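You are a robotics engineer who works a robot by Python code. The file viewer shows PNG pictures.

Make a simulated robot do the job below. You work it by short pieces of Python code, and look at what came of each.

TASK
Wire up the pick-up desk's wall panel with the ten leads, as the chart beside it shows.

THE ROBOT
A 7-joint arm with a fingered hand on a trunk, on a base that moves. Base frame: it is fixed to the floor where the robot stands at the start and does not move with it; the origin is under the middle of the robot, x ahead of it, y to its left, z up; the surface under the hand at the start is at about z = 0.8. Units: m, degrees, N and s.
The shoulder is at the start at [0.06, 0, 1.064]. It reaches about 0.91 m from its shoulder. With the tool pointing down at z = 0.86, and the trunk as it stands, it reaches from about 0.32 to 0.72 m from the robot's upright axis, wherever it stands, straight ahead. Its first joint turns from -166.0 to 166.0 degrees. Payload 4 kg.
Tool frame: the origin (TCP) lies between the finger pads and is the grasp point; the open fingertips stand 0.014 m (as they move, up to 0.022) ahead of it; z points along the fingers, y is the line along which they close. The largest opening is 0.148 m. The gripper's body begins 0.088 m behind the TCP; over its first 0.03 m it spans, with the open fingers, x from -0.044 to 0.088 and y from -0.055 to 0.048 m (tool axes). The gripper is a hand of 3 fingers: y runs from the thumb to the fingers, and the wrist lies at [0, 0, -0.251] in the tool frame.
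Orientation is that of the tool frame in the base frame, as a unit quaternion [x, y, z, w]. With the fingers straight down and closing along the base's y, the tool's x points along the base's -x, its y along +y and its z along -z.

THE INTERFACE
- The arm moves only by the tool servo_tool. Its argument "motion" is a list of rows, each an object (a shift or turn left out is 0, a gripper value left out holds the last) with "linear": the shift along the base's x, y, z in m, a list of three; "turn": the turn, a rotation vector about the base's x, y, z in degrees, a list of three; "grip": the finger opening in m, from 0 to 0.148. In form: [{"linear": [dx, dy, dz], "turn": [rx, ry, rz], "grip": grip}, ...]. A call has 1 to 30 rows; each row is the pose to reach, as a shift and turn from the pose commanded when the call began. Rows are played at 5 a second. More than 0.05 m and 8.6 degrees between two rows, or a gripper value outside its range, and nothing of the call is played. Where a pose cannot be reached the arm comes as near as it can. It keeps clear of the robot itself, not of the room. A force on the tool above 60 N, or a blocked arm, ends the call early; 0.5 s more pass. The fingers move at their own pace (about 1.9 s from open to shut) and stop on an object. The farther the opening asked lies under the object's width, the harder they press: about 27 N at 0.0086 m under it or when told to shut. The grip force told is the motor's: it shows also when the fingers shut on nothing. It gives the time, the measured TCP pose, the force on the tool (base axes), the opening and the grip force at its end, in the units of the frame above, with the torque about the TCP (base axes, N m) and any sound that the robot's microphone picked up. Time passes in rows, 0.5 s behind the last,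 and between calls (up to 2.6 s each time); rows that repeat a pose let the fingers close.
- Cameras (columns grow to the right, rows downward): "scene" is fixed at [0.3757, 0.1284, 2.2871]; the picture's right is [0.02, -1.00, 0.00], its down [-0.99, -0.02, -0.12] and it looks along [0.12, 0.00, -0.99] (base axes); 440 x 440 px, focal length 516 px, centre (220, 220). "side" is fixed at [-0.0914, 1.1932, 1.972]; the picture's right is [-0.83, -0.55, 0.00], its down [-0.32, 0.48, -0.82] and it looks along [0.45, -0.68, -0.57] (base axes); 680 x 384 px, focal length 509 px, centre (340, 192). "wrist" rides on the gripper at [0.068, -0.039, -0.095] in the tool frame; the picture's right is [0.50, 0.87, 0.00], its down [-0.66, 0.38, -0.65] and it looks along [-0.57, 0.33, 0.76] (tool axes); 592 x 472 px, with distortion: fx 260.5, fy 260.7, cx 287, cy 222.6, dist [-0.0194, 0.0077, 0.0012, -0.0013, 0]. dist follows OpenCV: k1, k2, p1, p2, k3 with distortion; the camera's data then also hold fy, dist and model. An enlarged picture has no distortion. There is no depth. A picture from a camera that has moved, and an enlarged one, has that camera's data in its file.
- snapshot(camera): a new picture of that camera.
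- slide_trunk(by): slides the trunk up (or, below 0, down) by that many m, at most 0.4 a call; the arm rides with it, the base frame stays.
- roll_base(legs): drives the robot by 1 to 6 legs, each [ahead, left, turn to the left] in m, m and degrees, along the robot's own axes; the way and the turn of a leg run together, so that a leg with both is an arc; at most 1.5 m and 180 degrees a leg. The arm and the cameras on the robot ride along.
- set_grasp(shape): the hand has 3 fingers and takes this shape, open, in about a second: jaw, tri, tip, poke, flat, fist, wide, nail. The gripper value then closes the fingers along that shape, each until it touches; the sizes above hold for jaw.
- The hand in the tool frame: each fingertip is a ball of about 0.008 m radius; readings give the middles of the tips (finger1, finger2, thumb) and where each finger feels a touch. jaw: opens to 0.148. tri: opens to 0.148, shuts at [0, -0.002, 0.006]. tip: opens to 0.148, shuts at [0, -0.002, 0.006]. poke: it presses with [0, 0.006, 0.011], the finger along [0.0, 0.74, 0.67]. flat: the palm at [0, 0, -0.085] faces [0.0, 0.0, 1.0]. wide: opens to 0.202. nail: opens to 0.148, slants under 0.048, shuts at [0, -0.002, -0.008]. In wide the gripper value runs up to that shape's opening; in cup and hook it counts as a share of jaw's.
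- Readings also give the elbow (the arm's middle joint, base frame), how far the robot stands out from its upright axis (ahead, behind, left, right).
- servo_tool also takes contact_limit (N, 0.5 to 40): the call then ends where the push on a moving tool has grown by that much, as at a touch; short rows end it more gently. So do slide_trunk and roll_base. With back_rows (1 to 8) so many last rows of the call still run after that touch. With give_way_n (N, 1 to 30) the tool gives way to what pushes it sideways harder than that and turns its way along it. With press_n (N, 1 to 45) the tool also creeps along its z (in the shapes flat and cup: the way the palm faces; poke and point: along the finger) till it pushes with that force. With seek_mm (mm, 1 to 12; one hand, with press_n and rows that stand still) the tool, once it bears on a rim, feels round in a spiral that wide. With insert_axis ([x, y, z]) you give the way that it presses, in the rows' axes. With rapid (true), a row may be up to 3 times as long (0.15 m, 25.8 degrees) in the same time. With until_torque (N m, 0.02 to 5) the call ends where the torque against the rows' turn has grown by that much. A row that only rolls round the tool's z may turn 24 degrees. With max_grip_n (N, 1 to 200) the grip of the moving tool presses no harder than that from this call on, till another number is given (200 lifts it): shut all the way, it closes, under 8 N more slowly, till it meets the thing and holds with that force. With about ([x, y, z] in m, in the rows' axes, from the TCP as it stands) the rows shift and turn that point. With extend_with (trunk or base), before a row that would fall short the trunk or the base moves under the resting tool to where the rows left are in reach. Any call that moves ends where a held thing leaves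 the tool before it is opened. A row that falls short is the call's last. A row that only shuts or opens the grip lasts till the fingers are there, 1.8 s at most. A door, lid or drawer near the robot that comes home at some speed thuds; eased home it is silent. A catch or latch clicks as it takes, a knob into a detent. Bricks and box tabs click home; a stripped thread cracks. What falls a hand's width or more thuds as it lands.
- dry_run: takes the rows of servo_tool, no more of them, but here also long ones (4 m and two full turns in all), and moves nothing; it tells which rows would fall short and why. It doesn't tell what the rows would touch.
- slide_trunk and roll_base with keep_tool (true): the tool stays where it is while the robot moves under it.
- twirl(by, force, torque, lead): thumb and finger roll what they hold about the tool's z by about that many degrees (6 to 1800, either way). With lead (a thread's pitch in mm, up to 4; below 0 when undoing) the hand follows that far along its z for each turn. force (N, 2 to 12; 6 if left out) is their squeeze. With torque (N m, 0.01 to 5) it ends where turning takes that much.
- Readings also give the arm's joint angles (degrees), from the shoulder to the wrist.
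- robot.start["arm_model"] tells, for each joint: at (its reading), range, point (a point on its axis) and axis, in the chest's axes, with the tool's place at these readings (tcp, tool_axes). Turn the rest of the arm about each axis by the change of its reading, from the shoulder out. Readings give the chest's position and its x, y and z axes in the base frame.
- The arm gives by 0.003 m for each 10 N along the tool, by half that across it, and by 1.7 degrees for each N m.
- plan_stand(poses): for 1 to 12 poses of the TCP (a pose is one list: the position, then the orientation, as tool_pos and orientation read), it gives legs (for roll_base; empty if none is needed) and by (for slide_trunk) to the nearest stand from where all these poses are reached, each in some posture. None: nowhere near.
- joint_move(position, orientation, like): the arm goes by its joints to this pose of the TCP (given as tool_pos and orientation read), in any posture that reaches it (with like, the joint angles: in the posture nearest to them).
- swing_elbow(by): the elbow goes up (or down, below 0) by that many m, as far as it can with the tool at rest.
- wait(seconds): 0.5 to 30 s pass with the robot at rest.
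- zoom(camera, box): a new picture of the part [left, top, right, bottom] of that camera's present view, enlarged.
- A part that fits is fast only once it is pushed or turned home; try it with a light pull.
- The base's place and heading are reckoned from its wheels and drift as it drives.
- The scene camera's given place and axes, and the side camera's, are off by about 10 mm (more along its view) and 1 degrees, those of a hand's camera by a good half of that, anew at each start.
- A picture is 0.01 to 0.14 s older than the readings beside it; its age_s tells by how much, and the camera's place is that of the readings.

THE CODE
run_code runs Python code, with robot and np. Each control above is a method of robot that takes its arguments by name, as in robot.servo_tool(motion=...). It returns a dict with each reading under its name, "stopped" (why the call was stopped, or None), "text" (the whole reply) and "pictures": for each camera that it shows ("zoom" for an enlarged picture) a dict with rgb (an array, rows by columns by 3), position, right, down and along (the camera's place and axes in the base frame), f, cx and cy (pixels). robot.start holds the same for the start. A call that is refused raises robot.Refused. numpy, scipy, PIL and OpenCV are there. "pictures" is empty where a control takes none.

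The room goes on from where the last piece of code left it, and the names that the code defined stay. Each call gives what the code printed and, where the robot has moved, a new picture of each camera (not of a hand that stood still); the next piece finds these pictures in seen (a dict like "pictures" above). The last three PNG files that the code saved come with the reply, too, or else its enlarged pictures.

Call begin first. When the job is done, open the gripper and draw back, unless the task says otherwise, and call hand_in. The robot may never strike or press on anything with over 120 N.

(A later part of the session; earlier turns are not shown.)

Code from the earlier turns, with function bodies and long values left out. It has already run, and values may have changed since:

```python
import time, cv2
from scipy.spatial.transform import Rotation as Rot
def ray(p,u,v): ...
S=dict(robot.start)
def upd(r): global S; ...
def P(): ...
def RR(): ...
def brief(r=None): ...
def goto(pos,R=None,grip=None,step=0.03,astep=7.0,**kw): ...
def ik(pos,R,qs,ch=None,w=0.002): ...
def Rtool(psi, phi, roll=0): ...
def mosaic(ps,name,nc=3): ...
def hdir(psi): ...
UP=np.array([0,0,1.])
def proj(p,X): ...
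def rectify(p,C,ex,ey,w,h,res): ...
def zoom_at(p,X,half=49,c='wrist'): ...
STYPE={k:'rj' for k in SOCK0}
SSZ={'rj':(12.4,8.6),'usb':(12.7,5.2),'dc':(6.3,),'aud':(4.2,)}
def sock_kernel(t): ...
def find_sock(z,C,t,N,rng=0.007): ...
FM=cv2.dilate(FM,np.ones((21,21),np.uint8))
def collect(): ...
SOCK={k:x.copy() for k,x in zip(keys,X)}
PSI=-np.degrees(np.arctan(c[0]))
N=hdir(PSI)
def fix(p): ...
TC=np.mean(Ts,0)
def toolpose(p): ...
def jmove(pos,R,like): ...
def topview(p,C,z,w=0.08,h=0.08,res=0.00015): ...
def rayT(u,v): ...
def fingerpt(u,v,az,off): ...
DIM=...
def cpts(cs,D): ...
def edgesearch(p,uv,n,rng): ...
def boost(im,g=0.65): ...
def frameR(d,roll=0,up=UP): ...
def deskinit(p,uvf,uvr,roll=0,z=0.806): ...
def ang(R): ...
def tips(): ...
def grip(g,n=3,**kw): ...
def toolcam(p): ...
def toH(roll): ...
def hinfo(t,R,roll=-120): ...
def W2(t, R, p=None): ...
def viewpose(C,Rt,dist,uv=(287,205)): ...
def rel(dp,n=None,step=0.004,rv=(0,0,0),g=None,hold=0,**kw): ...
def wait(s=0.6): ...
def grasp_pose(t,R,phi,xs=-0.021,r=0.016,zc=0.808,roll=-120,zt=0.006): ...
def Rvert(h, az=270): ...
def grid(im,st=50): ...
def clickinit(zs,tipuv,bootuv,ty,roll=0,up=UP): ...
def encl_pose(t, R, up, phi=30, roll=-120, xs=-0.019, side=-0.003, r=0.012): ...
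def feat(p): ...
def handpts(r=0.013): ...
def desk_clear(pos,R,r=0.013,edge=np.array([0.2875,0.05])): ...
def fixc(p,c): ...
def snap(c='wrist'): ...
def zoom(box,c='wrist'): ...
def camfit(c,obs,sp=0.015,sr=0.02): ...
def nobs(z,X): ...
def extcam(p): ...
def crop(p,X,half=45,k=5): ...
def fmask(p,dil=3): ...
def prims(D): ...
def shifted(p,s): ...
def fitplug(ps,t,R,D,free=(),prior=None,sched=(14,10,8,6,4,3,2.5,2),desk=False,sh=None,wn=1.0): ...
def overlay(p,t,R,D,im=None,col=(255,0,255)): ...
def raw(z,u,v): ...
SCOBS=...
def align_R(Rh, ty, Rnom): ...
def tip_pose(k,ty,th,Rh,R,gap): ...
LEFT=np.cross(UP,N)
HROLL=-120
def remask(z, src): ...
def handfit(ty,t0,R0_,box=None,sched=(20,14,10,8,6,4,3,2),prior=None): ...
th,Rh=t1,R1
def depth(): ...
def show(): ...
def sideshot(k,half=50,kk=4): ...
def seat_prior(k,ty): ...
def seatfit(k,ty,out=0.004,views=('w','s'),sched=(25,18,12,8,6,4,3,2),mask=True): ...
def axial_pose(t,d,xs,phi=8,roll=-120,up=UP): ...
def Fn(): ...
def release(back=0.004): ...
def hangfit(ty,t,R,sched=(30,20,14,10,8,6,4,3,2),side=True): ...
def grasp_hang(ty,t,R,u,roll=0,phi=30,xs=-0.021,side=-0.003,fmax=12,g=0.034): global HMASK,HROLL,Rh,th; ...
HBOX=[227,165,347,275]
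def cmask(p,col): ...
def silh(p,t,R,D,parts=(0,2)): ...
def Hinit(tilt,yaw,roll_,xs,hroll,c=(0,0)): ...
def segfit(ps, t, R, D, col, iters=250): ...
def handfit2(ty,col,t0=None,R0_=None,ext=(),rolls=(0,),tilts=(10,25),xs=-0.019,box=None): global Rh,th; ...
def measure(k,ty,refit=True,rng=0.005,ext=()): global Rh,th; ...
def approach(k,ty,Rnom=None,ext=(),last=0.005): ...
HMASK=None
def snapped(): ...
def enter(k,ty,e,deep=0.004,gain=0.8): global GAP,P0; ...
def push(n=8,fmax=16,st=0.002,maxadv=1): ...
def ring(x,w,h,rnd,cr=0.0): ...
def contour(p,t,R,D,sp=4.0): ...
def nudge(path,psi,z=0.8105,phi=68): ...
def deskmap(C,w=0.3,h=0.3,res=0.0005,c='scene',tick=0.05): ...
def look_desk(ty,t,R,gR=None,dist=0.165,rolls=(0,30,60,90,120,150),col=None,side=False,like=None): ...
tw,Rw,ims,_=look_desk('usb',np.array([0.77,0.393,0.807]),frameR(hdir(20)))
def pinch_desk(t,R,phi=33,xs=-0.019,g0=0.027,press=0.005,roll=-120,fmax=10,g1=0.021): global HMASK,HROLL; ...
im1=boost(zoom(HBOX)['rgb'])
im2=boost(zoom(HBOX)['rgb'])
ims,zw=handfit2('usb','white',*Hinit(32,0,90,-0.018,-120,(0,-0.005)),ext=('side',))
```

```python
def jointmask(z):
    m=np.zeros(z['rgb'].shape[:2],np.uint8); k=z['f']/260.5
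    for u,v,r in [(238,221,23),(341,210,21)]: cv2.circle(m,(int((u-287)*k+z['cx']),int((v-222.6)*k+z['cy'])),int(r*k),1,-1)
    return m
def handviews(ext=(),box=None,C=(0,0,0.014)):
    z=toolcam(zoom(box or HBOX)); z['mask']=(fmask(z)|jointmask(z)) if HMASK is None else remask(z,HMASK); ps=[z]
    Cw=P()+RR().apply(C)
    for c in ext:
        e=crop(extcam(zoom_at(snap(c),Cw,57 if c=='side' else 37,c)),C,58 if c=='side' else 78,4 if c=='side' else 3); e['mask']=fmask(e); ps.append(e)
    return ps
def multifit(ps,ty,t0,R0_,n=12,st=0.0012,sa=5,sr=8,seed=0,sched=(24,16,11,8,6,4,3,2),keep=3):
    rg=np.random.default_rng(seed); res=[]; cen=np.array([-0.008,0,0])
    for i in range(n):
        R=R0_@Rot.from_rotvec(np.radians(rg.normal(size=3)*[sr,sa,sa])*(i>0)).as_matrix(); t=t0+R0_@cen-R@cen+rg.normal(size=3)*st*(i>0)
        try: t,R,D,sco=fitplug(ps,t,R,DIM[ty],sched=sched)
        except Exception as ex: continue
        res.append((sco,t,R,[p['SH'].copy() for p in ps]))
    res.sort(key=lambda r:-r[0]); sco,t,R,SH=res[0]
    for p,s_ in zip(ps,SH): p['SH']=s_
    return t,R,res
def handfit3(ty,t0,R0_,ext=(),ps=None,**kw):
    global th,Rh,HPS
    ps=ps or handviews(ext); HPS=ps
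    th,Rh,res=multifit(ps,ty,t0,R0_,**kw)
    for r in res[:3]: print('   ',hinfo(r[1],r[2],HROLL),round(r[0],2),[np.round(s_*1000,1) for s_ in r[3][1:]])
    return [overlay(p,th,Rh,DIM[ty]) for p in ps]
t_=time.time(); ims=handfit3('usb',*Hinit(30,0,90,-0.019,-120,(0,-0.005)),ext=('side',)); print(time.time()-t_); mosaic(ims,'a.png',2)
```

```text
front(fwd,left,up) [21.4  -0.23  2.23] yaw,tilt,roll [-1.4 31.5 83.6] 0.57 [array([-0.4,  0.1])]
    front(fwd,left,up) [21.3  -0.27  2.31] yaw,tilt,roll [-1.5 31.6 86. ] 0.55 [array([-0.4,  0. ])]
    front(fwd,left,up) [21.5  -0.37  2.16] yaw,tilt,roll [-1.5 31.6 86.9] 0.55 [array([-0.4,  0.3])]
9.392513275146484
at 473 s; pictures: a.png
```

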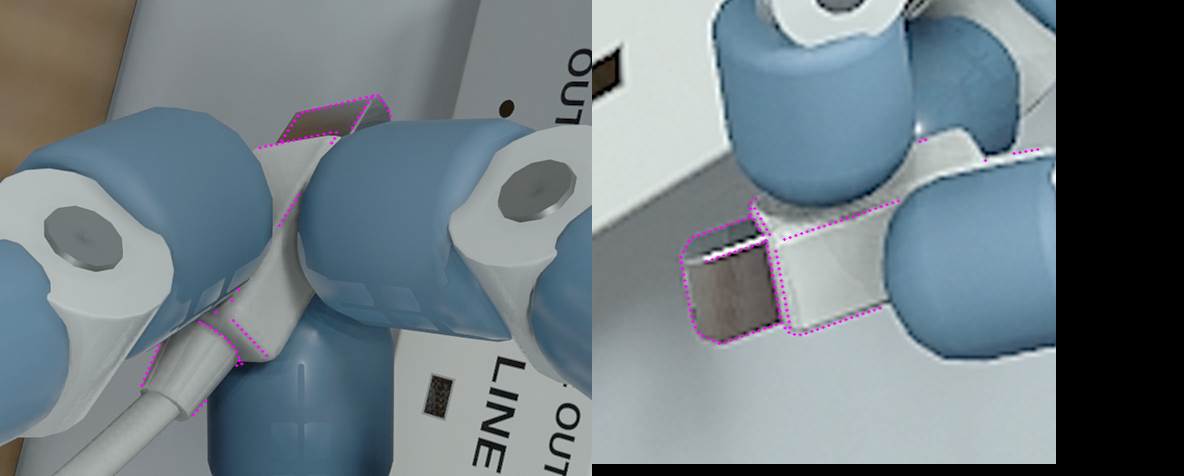

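```python
HMASK=HPS[0]
Rn=align_R(Rh,'usb',axial_pose(SOCK['USB2'],N,0,31.5,-120,LEFT)[1]); pp=tip_pose('USB2','usb',th,Rh,Rn,0.016)
print(ik(pp,Rn,[20,20,0,80,0,10,-30]))
upd(robot.slide_trunk(by=0.06,keep_tool=True))
goto([0.60,0.2,1.29],Rtool(0,35,-130),step=0.012,astep=5); brief()
goto(pp-N*0.07+LEFT*0.13,Rn,step=0.012,astep=5); brief(); wait(1)
goto(pp-N*0.03+LEFT*0.06,Rn,step=0.008); goto(pp-N*0.02,Rn,step=0.006); wait(1); brief()
ims=handfit3('usb',th,Rh,ext=('side',),n=5,st=0.0006,sa=2,sr=4); mosaic(ims+[zoom([280,70,420,220],'side')],'a.png',2)
```

```text
(array([-36.8853,  36.9024, -69.7175,  82.6283,  22.0407,  -1.219 , -12.038 ]), np.float64(1.3610498350320027e-05), np.float64(0.009014569948363329))
t 476.8 pos [0.5983, 0.1991, 1.2888] F [0.5, 0.0, -1.1] T [0.0, -0.05, -0.02] gap 0.0152 gf 10.4 stop None J [115.3, 9.2, 122.0, 101.8, -12.3, 28.5, 55.3]
t 480.3 pos [0.6726, 0.1212, 1.2805] F [0.2, -0.3, -0.4] T [0.0, -0.05, 0.01] gap 0.015 gf 10.3 stop None J [114.3, -29.3, 107.4, 104.7, -105.4, 22.0, 114.8]
t 487.6 pos [0.7092, -0.0154, 1.2814] F [-0.1, -0.5, 0.6] T [0.0, -0.02, -0.01] gap 0.0155 gf 10.0 stop None J [148.7, -28.6, 127.9, 94.6, -136.5, 17.5, 137.1]
    front(fwd,left,up) [21.39 -0.38  1.26] yaw,tilt,roll [-2.3 29.3 89.5] 0.51 [array([ 0.9, -0.1])]
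    front(fwd,left,up) [21.52 -0.46  1.22] yaw,tilt,roll [-2.2 29.4 89.4] 0.5 [array([ 0.9, -0.1])]
    front(fwd,left,up) [21.51 -0.45  1.23] yaw,tilt,roll [-2.2 29.4 89.4] 0.5 [array([ 0.9, -0.1])]
at 489 s; pictures: scene, wrist, side, a.png
```

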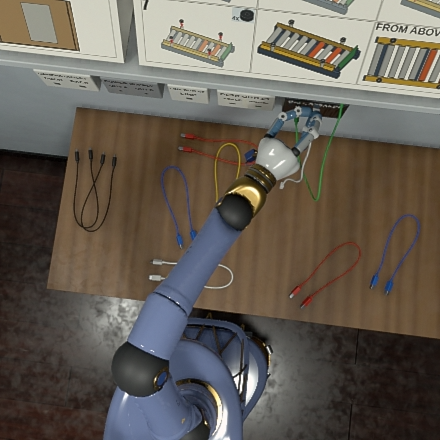

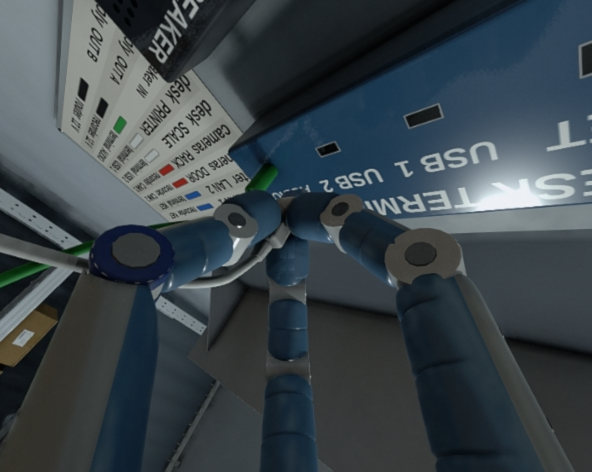

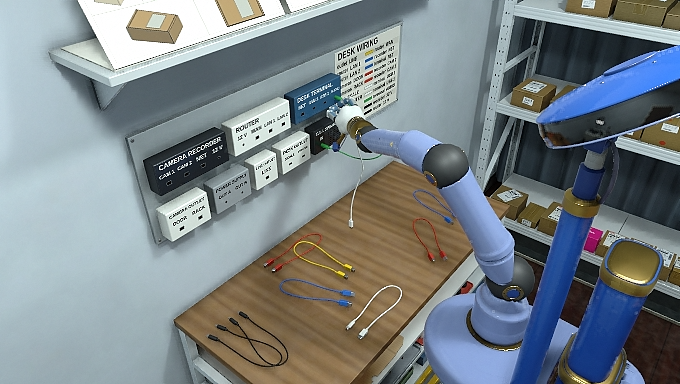

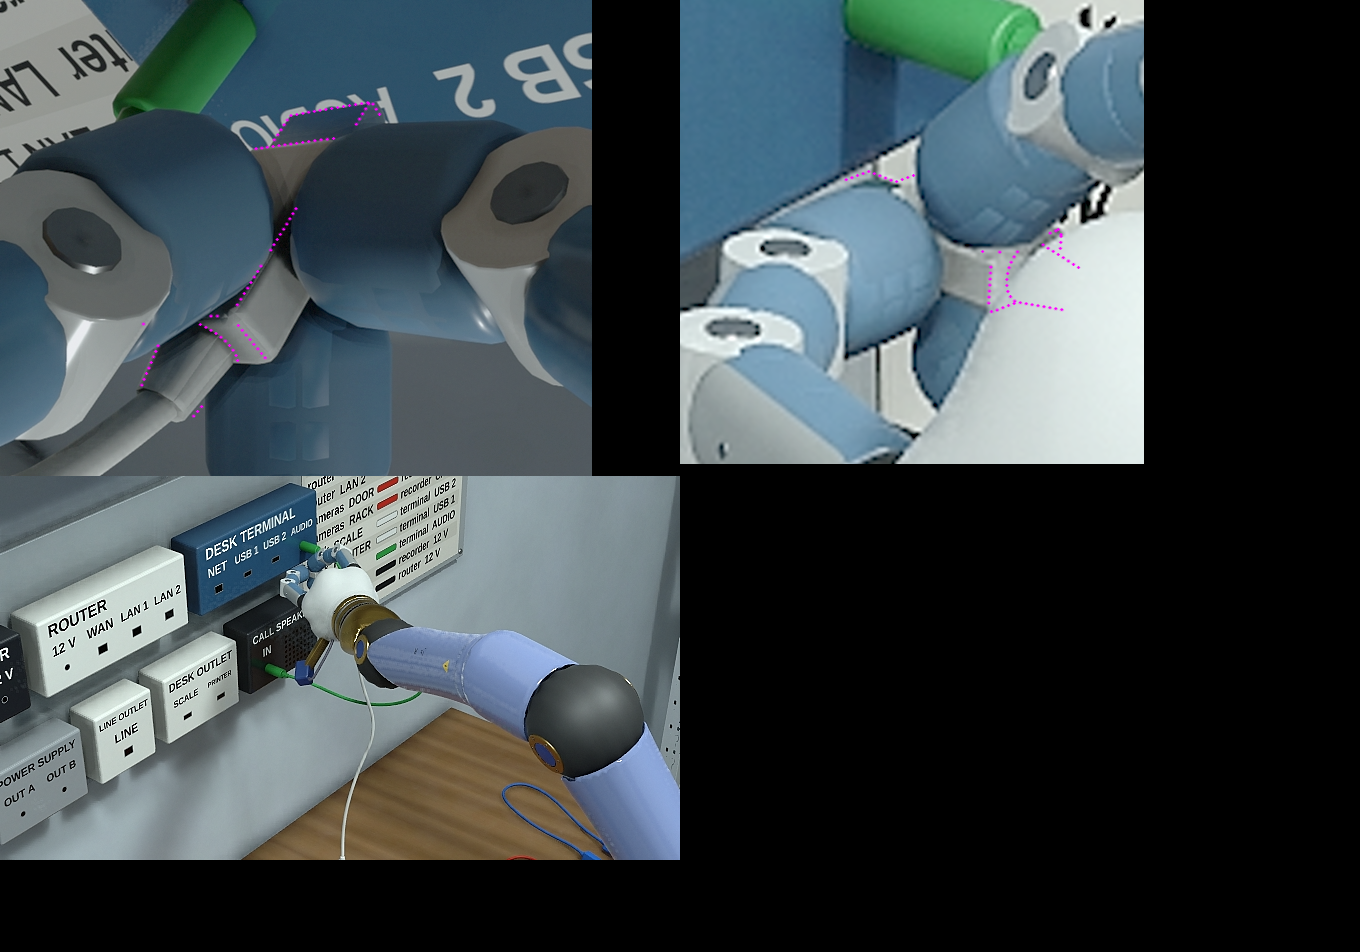

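```python
HMASK=None
ims=handfit3('usb',th,Rh,n=6,st=0.0006,sa=2,sr=4)
HMASK=dict(HPS[0]); 
z=HPS[0]; m=z['mask'].copy(); m[:100]=0; m[:118,255:420]=0; HMASK['mask']=m
e,ims=approach('USB2','usb'); mosaic(ims,'a.png',2)
```

```text
front(fwd,left,up) [25.3  -2.23 -0.33] yaw,tilt,roll [-0.4 31.  89.3] 0.69 []
    front(fwd,left,up) [23.57 -0.06  2.2 ] yaw,tilt,roll [ 5.9 37.8 82.8] 0.56 []
    front(fwd,left,up) [23.58 -0.22  2.18] yaw,tilt,roll [ 5.5 37.8 83.1] 0.56 []
USB2: sock shift [-1.8  0.4] score 1.11 | err n,l,u [16.77 -0.09  2.58] | plug ypr [ 0.1  0.7 -0.4] | fit 0.60 front(fwd,left,up) [25.24 -2.31 -0.44] yaw,tilt,roll [-1.  30.8 89.5]
USB2: sock shift [-1.5  1.3] score 1.09 | err n,l,u [ 5.6  -1.16  0.06] | plug ypr [-0.6  0.2 -0.2] | fit 0.61 front(fwd,left,up) [25.22 -2.33 -0.5 ] yaw,tilt,roll [-1.2 30.6 89.3]
at 494 s; pictures: scene, wrist, side, a.png
```

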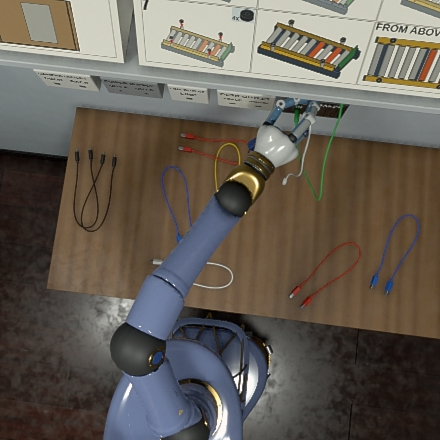

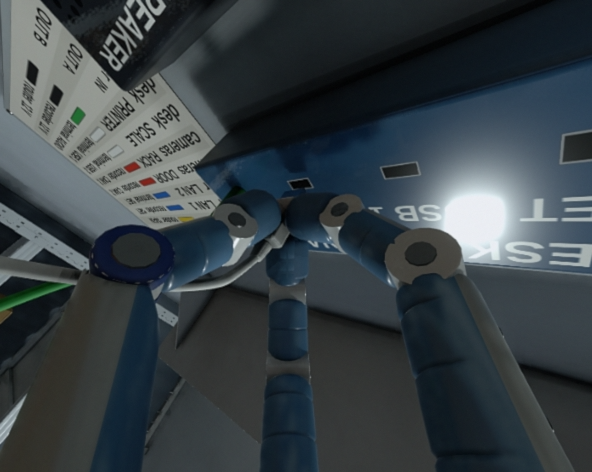

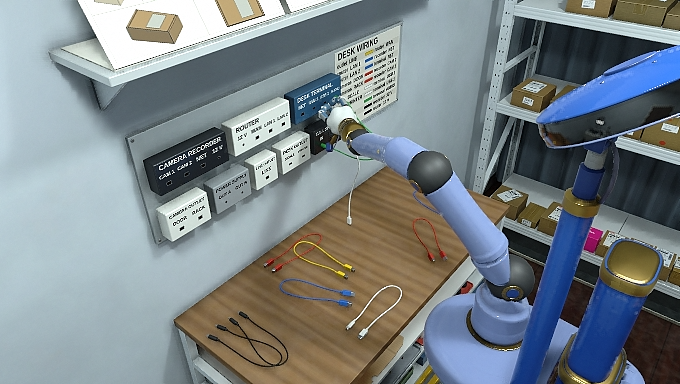

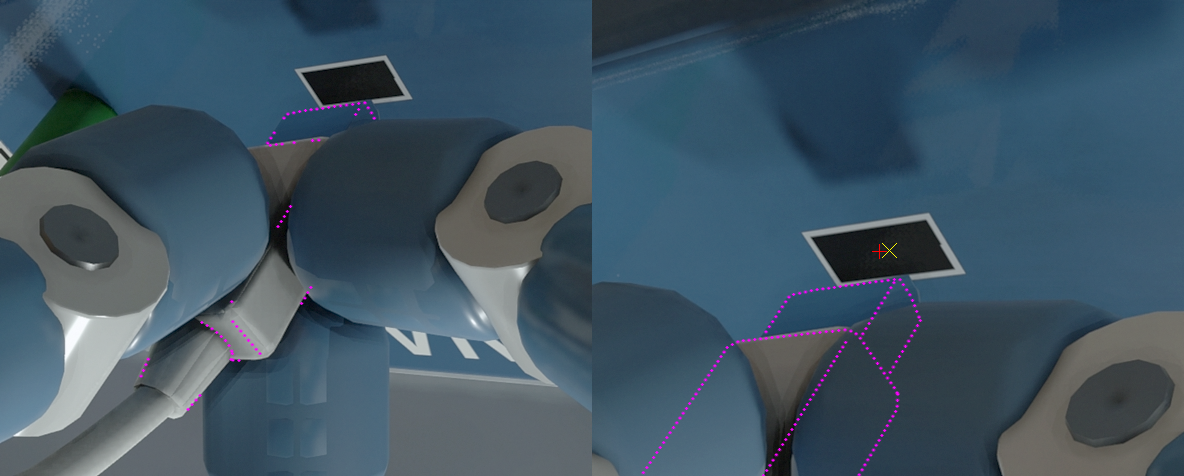

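```python
def Hpose(front,ypr,hroll):
    Lm=np.array([[0,0,1],[-1,0,0],[0,-1,0.]]); y,p_,r=ypr
    d=hdir(y)*np.cos(np.radians(p_))+UP*np.sin(np.radians(p_)); M=toH(hroll).T@Lm.T
    return M@(np.array(front)/1000),M@frameR(d,r)
def setanchor():
    global ANCH
    ANCH=(th.copy(),Rh.copy())
def anchor_prior(sd=0.00008,sl=0.0006,sa=0.012,sr=0.012):
    t0,R0_=ANCH; cen=np.array([-0.012,0,0]); c0=t0+R0_@cen; v=(c0-TC)/np.linalg.norm(c0-TC)
    # tilt toward/away from the camera is weakly seen: hold it harder
    w=np.cross(R0_[:,0],v); w/=np.linalg.norm(w)
    def pr(t,R):
        dc=t+R@cen-c0; rv=Rot.from_matrix(R@R0_.T).as_rotvec()
        return np.r_[dc@v/sd,dc/sl,rv@w/(sa*0.5),rv/sa*0.5,rv@R0_[:,0]/sr]
    return pr
def measure(k,ty,refit=True,rng=0.005,ext=()):
    global th,Rh
    wait(0.5); p=snap(); tp,Rt=toolpose(p); ims=[]; sco=0
    if refit:
        ps=handviews(ext)
        th,Rh,D,sco=fitplug(ps,th,Rh,DIM[ty],sched=(10,8,6,4,3,2,2),prior=anchor_prior()); ims=[overlay(q,th,Rh,D) for q in ps]
    z=zoom_at(p,SOCK[k]); X,b,_=find_sock(z,SOCK[k],STYPE[k],N,rng)
    tip=tp+Rt@(th+Rh[:,0]*DIM[ty]['nl']); e=X-tip; a=ang(Rt@Rh)
    print('%s: sock shift %s score %.2f | err n,l,u %s | plug ypr %s | fit %.2f %s'%(k,np.round(np.array([(X-SOCK[k])@LEFT,(X-SOCK[k])[2]])*1000,1),b,np.round(np.array([e@N,e@LEFT,e[2]])*1000,2),np.round(a-[PSI,0,0],1),sco,hinfo(th,Rh,HROLL)))
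    zi=boost(z['rgb']); u,v,_=proj(z,X)[0]; cv2.drawMarker(zi,(int(u),int(v)),(255,0,0),cv2.MARKER_CROSS,14,1)
    u,v,_=proj(z,tip+N*(e@N))[0]; cv2.drawMarker(zi,(int(u),int(v)),(255,255,0),cv2.MARKER_TILTED_CROSS,14,1)
    return e,ims+[overlay(z,tp+Rt@th,Rt@Rh,DIM[ty],zi)]
th,Rh=Hpose([21.4,-0.3,1.8],[-1.8,30.5,86.5],-120); setanchor()
e,ims=measure('USB2','usb')
rel(e-N*0.005,step=0.003,contact_limit=3)
e,ims2=measure('USB2','usb'); mosaic(ims+ims2,'a.png',2)
```

```text
USB2: sock shift [-1.5  1.3] score 1.12 | err n,l,u [ 7.89 -4.81  2.07] | plug ypr [-0.4  1.3 -3.4] | fit 0.40 front(fwd,left,up) [21.45 -0.    1.36] yaw,tilt,roll [-2.5 30.8 86.8]
USB2: sock shift [-0.5  1.1] score 0.91 | err n,l,u [ 4.88  1.34 -0.1 ] | plug ypr [-1.6 -0.3 -3.9] | fit 0.36 front(fwd,left,up) [21.45  0.01  1.3 ] yaw,tilt,roll [-0.7 29.5 85.5]
at 496 s; pictures: scene, wrist, side, a.png
```

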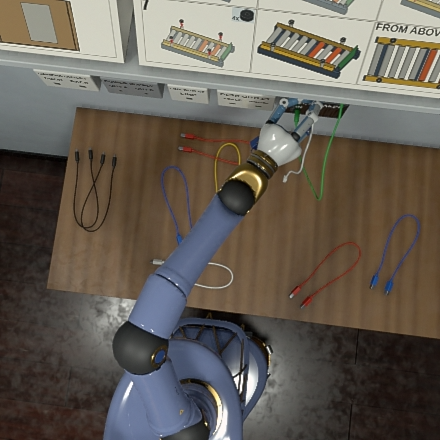

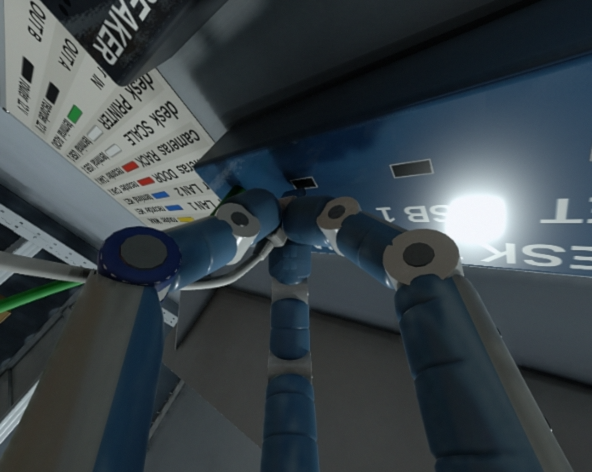

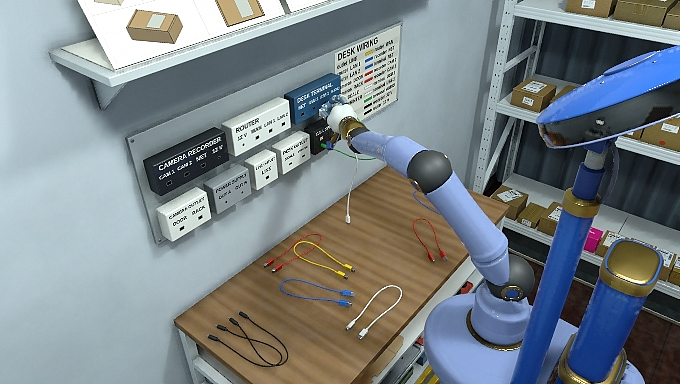

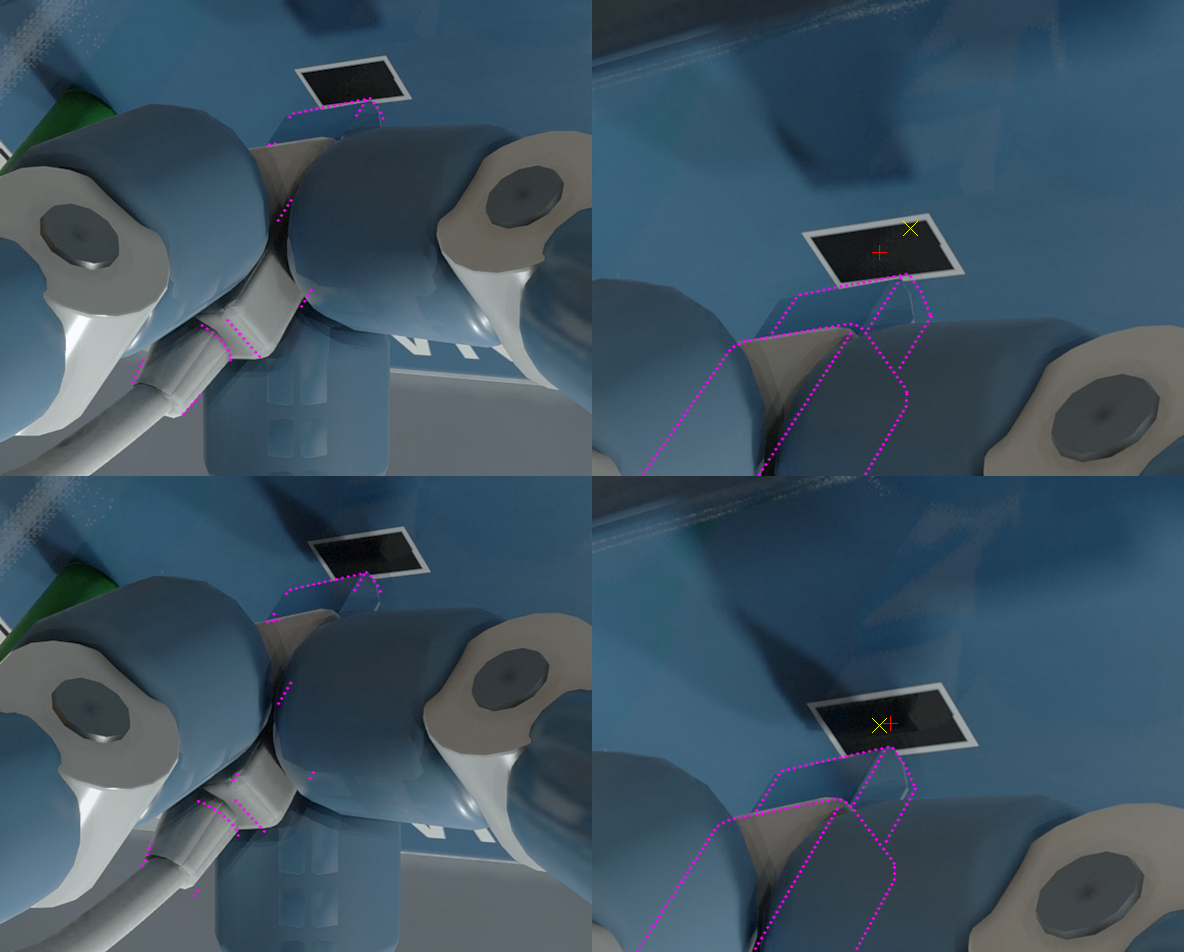

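```python
show(); grip(0,2,max_grip_n=5); show()
a=boost(zoom(HBOX)['rgb'])
rel(-N*0.02,step=0.005); wait(1); show()
b=boost(zoom(HBOX)['rgb'])
mosaic([a,b],'a.png',2)
```

```text
t 496.1 pos [0.739, -0.0181, 1.2819] F(n,l,u) [ 0.   0.  -0.5] gap 0.0106 gf 7.6 r [ 6.8 11.4 12.7] touch XXX
t 497.0 pos [0.739, -0.018, 1.2819] F(n,l,u) [-0.2 -0.2 -0.4] gap 0.0098 gf 3.9 r [ 7.8 11.7 11.8] touch XXX
t 499.5 pos [0.7185, -0.0163, 1.2815] F(n,l,u) [ 0.3  0.1 -0.4] gap 0.0102 gf 4.1 r [ 7.2 11.7 11.9] touch XXX
at 500 s; pictures: scene, wrist, side, a.png
```

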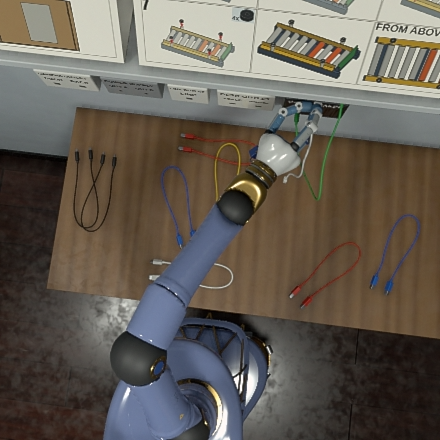

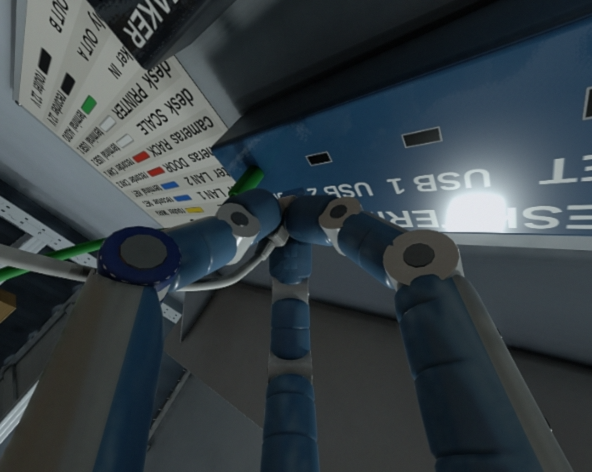

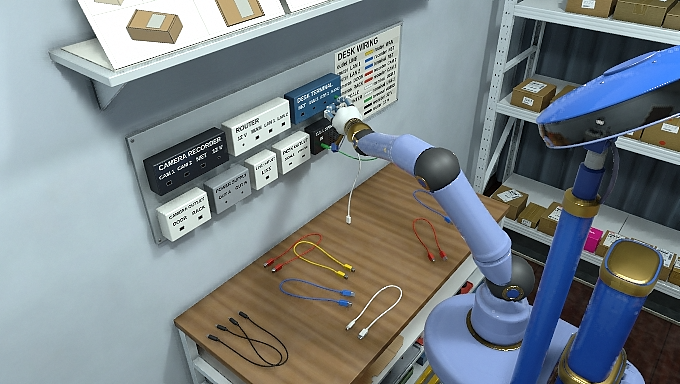

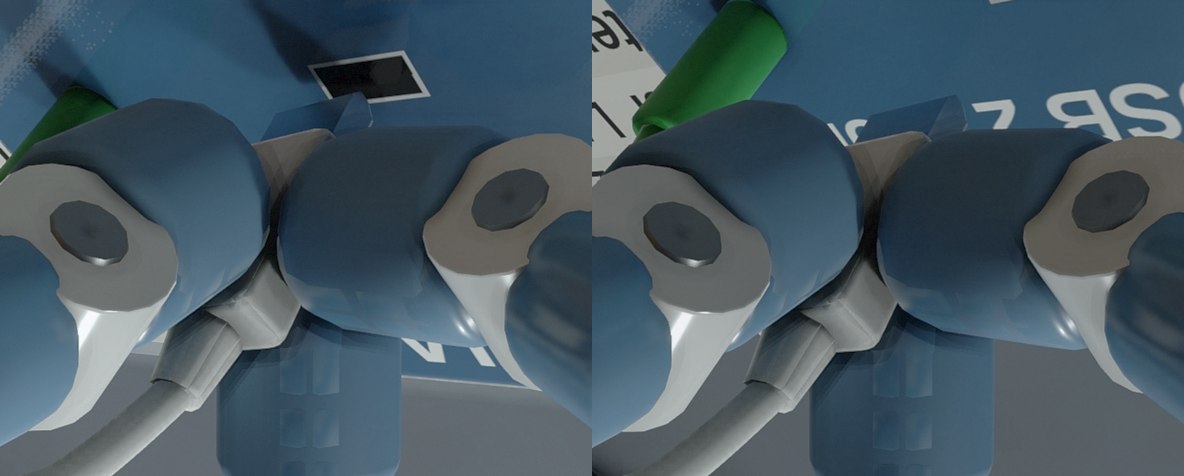

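```python
rel(-N*0.065+LEFT*0.01,step=0.008); wait(1); show()
pc=snap('scene'); zc=crop(zoom_at(pc,SOCK['SPK']-N*0.015,37,'scene'),SOCK['SPK']-N*0.015,78,3)
t,R,D,sco=fitplug([zc],SOCK['SPK'],frameR(N),DIM['aud'],sh=[0.003],prior=lambda t,R:np.r_[(t-SOCK['SPK'])/0.00002,(R[:,0]-N)/0.0005],wn=0,sched=(25,16,10,6,4,3,2)); print(zc['SH']*1000,sco)
im0=overlay(zc,t,R,D); HMASK=None
ps=handviews(('scene',)); ps[0]['mask'][:95]=0; ps[0]['mask'][:125,262:420]=0
ims=handfit3('usb',*Hpose([24,-1.5,-0.3],[-1,30,86],-120),ps=ps,n=8,st=0.001,sa=3,sr=5); mosaic([im0]+ims,'a.png',3)
```

```text
t 502.7 pos [0.6565, 0.0005, 1.2812] F(n,l,u) [ 0.3 -0.1 -0.2] gap 0.0098 gf 3.3 r [ 7.2 11.7 11.9] touch XXX
[-0.1945 -1.0658] 0.2802594785607017
    front(fwd,left,up) [24.03 -1.05 -0.04] yaw,tilt,roll [-2.3 25.1 88. ] 0.5 [array([-0.7, -2.1])]
    front(fwd,left,up) [24.02 -1.04 -0.05] yaw,tilt,roll [-2.3 25.1 88. ] 0.49 [array([-0.7, -2. ])]
    front(fwd,left,up) [24.04 -1.05 -0.04] yaw,tilt,roll [-2.3 25.1 87.9] 0.49 [array([-0.7, -2.1])]
at 503 s; pictures: scene, wrist, side, a.png
```

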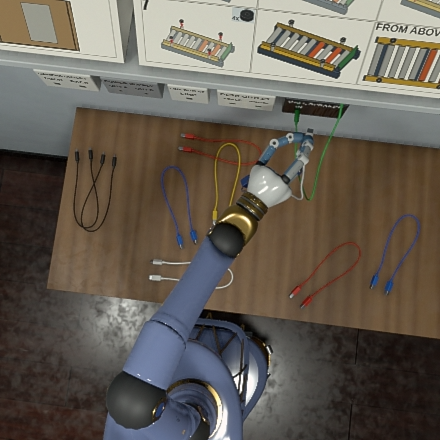

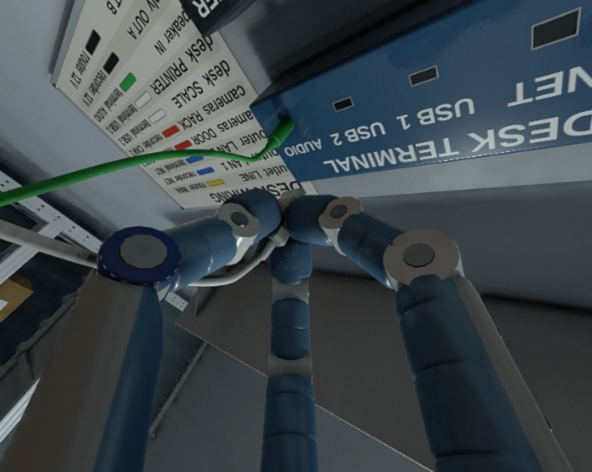

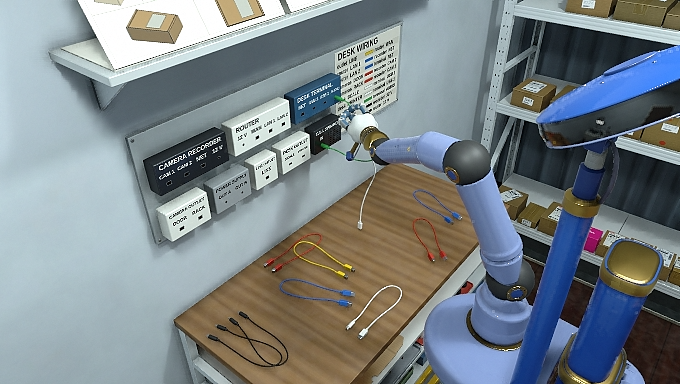

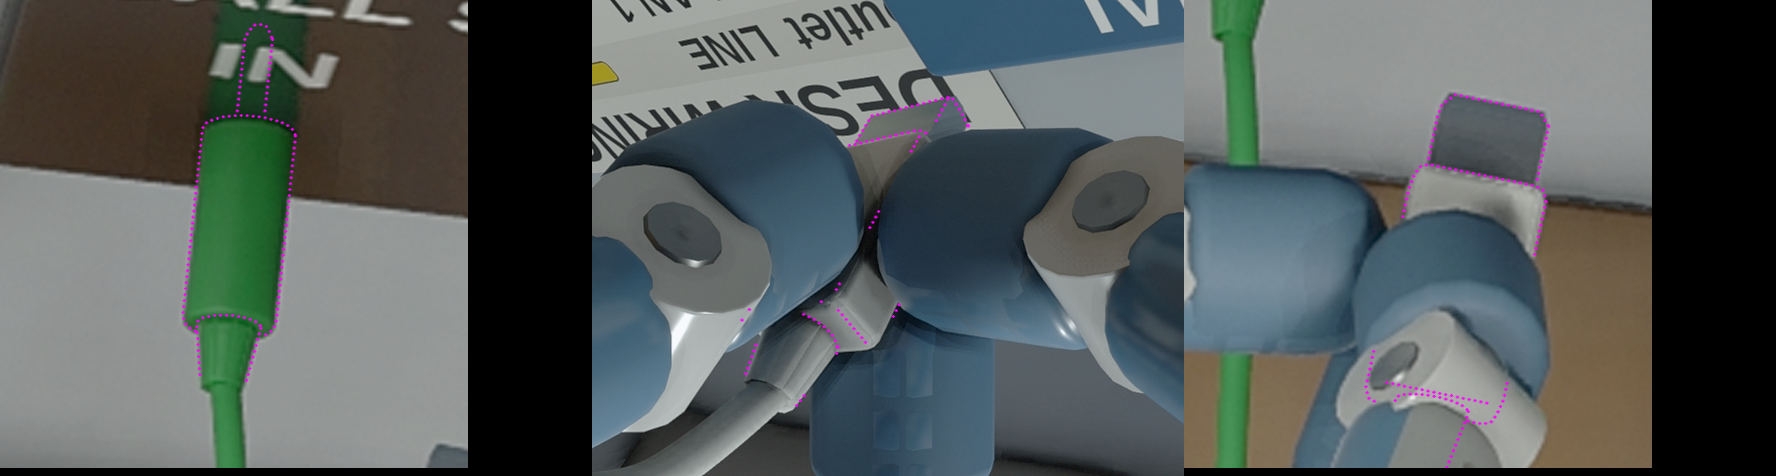

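```python
q=shifted(zc,zc['SH']); X=SOCK['SPK']-N*0.013; SCOBS.append((X,*nobs(q,X),0.0002)); camfit('scene',SCOBS)
setanchor(); HMASK=HPS[0]
e,ims=approach('USB2','usb'); show(); mosaic(ims,'a.png',2)
```

```text
scene [-6.0894 12.1688 -5.8896] [ 1.0778 -0.389  -0.5651] res [ 0.2  0.5  0.7 -0.  -0.7  1.  -0.1 -0.5 -0.  -0.2]
USB2: sock shift [-0.2  1.5] score 1.23 | err n,l,u [15.94  1.31  1.24] | plug ypr [-0.4 -0.7  0.4] | fit 0.50 front(fwd,left,up) [23.94 -1.01 -0.33] yaw,tilt,roll [-2.  24.9 87.9]
USB2: sock shift [0.2 1.9] score 0.95 | err n,l,u [ 5.6  -0.36  0.72] | plug ypr [-0.  -0.5 -0.1] | fit 0.55 front(fwd,left,up) [23.96 -0.96 -0.33] yaw,tilt,roll [-1.7 24.7 87.5]
t 511.3 pos [0.737, -0.0161, 1.2803] F(n,l,u) [ 0.1 -0.1 -0.7] gap 0.0095 gf 4.1 r [ 7.7 11.1 11.6] touch XXX
at 511 s; pictures: scene, wrist, side, a.png
```

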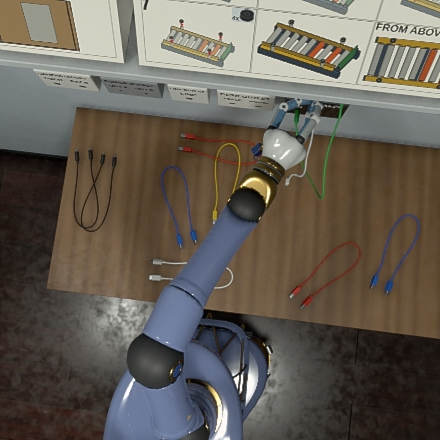

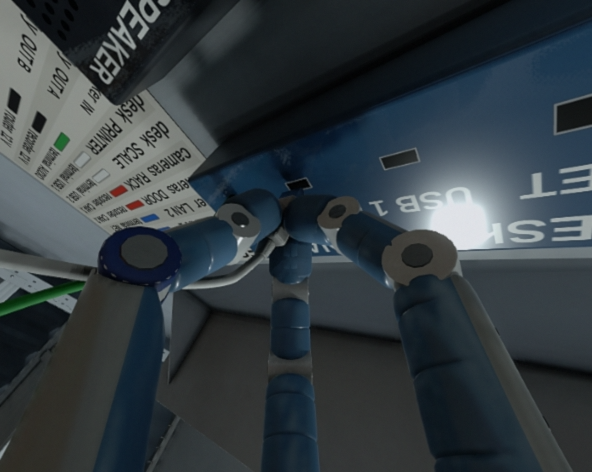

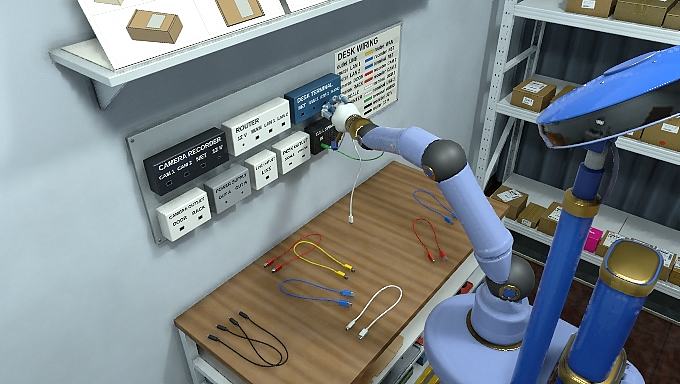

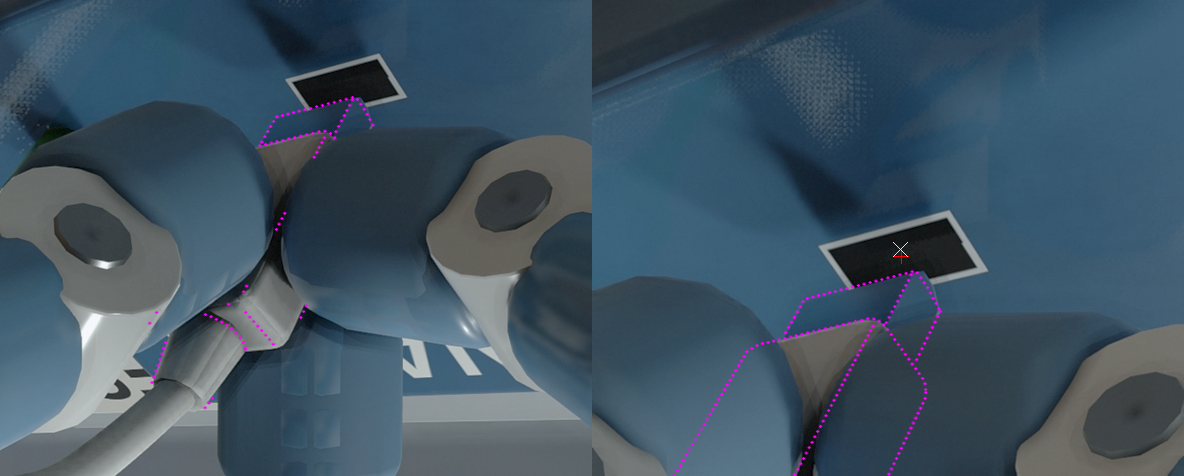

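```python
USED={'AUD','SPK'}
FM2=np.zeros((472,592),np.uint8)
cv2.fillPoly(FM2,[np.array([(0,472),(90,225),(215,185),(365,180),(470,220),(575,472)])],1)
def camshift(p,k,rng=0.005,nmax=3,open_=False):
    # where the wrist camera really is (delta to its reading), from the sockets in view
    obs=[]; cand=sorted([j for j in SOCK if j not in USED and j!=k],key=lambda j:np.linalg.norm(SOCK[j]-SOCK[k])); zk=None
    for j in [k]+cand[:7]:
        u,v,d=proj(p,SOCK[j])[0]
        if j!=k and (d<0.03 or not(35<u<557 and 30<v<440) or (FM if open_ else FM2)[int(v),int(u)]): continue
        z=zoom_at(p,SOCK[j]); X,b,_=find_sock(z,SOCK[j],STYPE[j],N,rng)
        if j==k: zk,Xk,bk=z,X,b
        if b>0.55 or j==k: obs.append((j,X))
        if len(obs)>nmax: break
    o=np.array(p['position']); A=np.eye(3)/0.001**2; bb=np.zeros(3)
    for j,X in obs:
        d=(X-o)/np.linalg.norm(X-o); M=(np.eye(3)-np.outer(d,d))/(0.00008 if j==k else 0.00015)**2; A+=M; bb+=M@(SOCK[j]-o)
    return np.linalg.solve(A,bb),[j for j,_ in obs],zk,bk
def measure(k,ty,refit=True,rng=0.005,ext=()):
    global th,Rh
    wait(0.5); p=snap(); tp,Rt=toolpose(p); ims=[]; sco=0
    if refit:
        ps=handviews(ext)
        th,Rh,D,sco=fitplug(ps,th,Rh,DIM[ty],sched=(10,8,6,4,3,2,2),prior=anchor_prior()); ims=[overlay(q,th,Rh,D) for q in ps]
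    dl,js,z,b=camshift(p,k,rng); X=SOCK[k]-dl
    tip=tp+Rt@(th+Rh[:,0]*DIM[ty]['nl']); e=X-tip; a=ang(Rt@Rh)
    print('%s: cam %s %s %.2f | err n,l,u %s | plug ypr %s | fit %.2f %s gap %.4f'%(k,np.round(np.array([dl@N,dl@LEFT,dl[2]])*1000,1),js[1:],b,np.round(np.array([e@N,e@LEFT,e[2]])*1000,2),np.round(a-[PSI,0,0],1),sco,hinfo(th,Rh,HROLL),S['finger_gap']))
    zi=boost(z['rgb']); u,v,_=proj(z,X)[0]; cv2.drawMarker(zi,(int(u),int(v)),(255,0,0),cv2.MARKER_CROSS,14,1)
    u,v,_=proj(z,tip+N*(e@N))[0]; cv2.drawMarker(zi,(int(u),int(v)),(255,255,0),cv2.MARKER_TILTED_CROSS,14,1)
    return e,ims+[overlay(z,tp+Rt@th,Rt@Rh,DIM[ty],zi)]
e,ims=measure('USB2','usb')
ok=enter('USB2','usb',e); ims=[boost(zoom(HBOX)['rgb'])]
if ok: got=push(3,8,maxadv=0.009); ims.append(boost(zoom(HBOX)['rgb']))
mosaic(ims,'a.png',2)
```

```text
USB2: cam [ 0.  -0.2 -2. ] ['USB1'] 0.95 | err n,l,u [ 5.61 -0.52  0.76] | plug ypr [-0.  -0.5 -0. ] | fit 0.53 front(fwd,left,up) [23.96 -0.97 -0.33] yaw,tilt,roll [-1.7 24.7 87.6] gap 0.0095
t 515.6 pos [0.7416, -0.017, 1.2806] F(n,l,u) [-1.8  0.3 -0.8] gap 0.0068 gf 5.1 r [ 6.5 11.7 12.4] touch XXX
adv 0.4 STOP
at 516 s; pictures: scene, wrist, side, a.png
```

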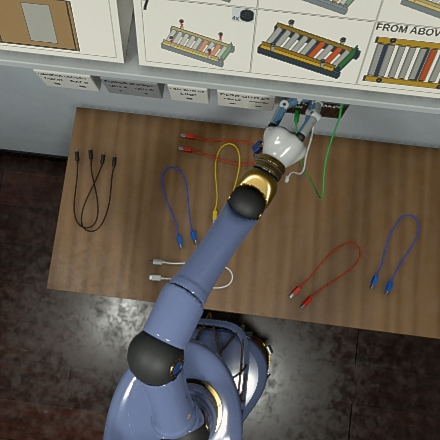

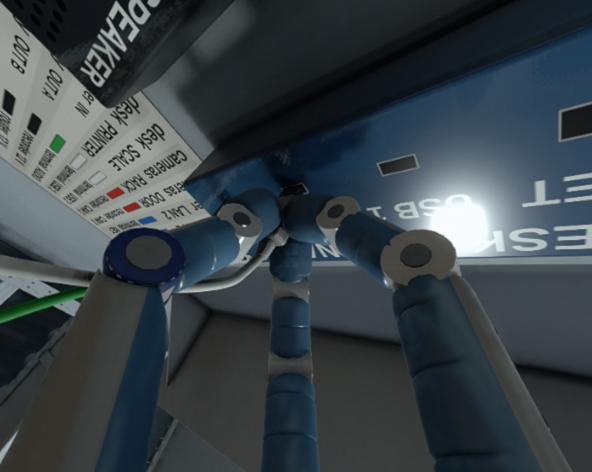

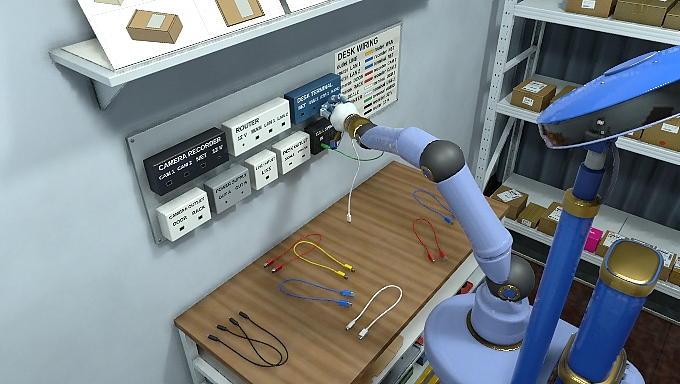

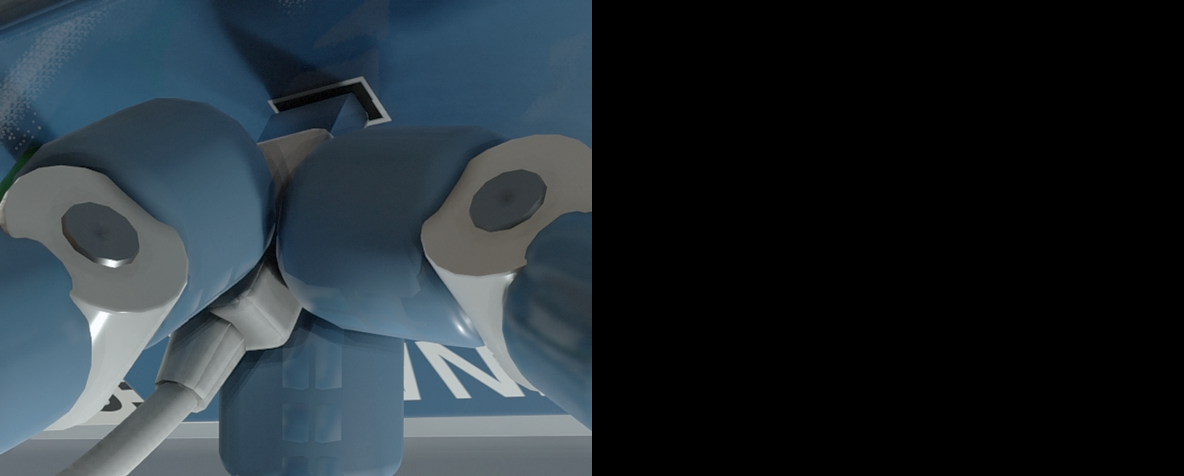

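```python
def mouth(k,ty,g=0.5):
    p=snap(); tp,Rt=toolpose(p); z=zoom_at(p,SOCK[k]); 
    dl,js,_,b=camshift(p,k); X=SOCK[k]-dl; res=0.00005
    im=boost(rectify(z,X,-LEFT,-UP,0.026,0.02,res),g); h,w=im.shape[:2]; s=SSZ[STYPE[k]]
    if len(s)==2: cv2.rectangle(im,(int(w//2-s[0]/2e3/res),int(h//2-s[1]/2e3/res)),(int(w//2+s[0]/2e3/res),int(h//2+s[1]/2e3/res)),(255,0,0),1)
    else: cv2.circle(im,(w//2,h//2),int(s[0]/2e3/res),(255,0,0),1)
    print('cam',np.round(np.array([dl@N,dl@LEFT,dl[2]])*1000,1),js,round(float(b),2))
    return im
e,ims=measure('USB2','usb'); mosaic([mouth('USB2','usb'),ims[0]],'a.png',2)
```

```text
USB2: cam [-0.8  0.3 -0.5] ['USB1'] 0.65 | err n,l,u [0.05 0.17 0.46] | plug ypr [-1.3 -1.9 -0.3] | fit 0.59 front(fwd,left,up) [24.29 -0.49 -0.4 ] yaw,tilt,roll [-0.2 23.4 86.8] gap 0.0067
cam [-0.8  0.3 -0.5] ['USB2', 'USB1'] 0.65
at 516 s; pictures: scene, wrist, side, a.png
```

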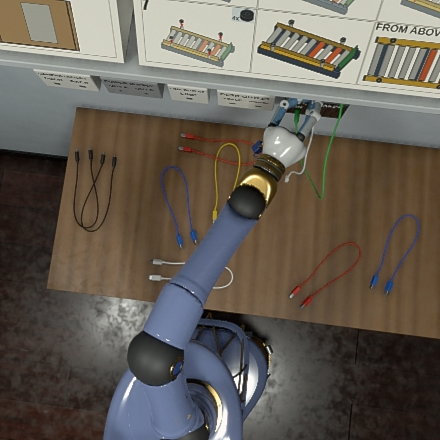

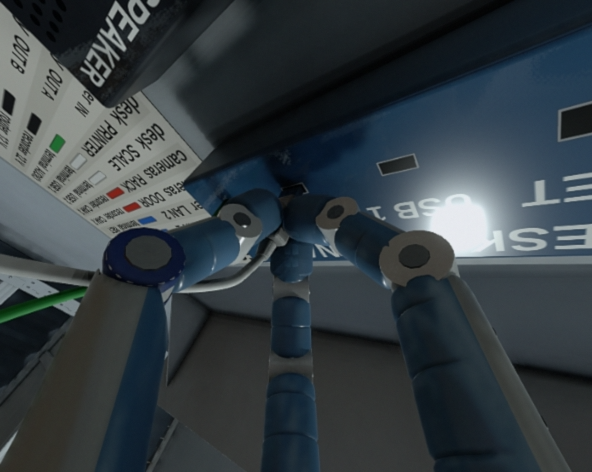

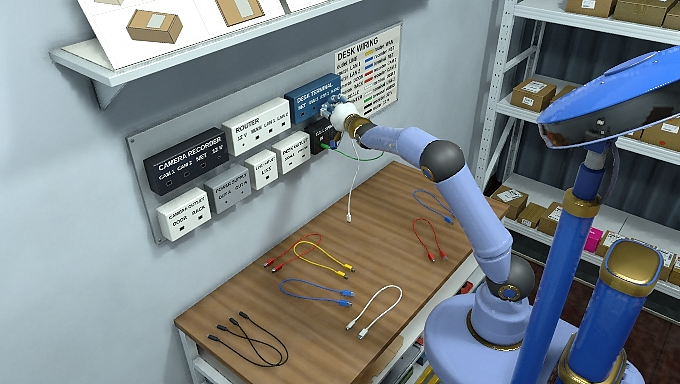

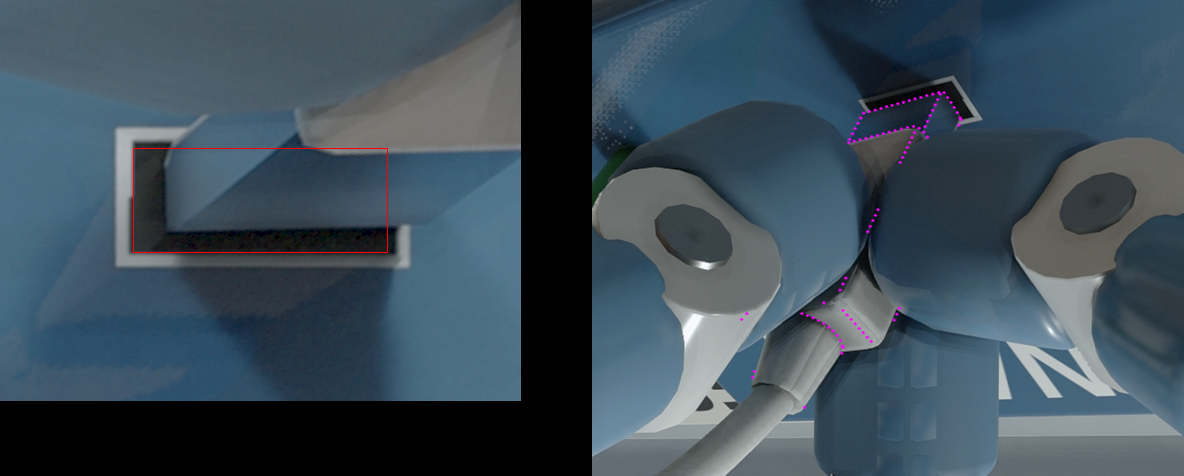

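```python
SSZ['usb']=(13.1,5.5); SSZ['rj']=(12.8,8.9); SSZ['dc']=(6.5,); SSZ['aud']=(4.4,); SK={t:sock_kernel(t) for t in SSZ}
ims=[]
for i in range(3):
    push(1,8,st=0.0012); ims.append(mouth('USB2','usb'))
    if Fn()>6: break
ims.append(boost(zoom(HBOX)['rgb'])); mosaic(ims,'a.png',2)
```

```text
adv -0.3 [-3.9  0.8 -1. ] gap 0.0068  
cam [0.2 0.2 0.6] ['USB2', 'USB1'] 0.7
    adv -0.1 [-4.8  1.2 -0.5] gap 0.0068  
cam [0.2 0.2 0.6] ['USB2', 'USB1'] 0.72
    adv 1.0 [-5.4  1.3 -0.3] gap 0.0068  
cam [ 0.2 -0.  -0.8] ['USB2', 'USB1'] 0.64
at 519 s; pictures: scene, wrist, side, a.png
```

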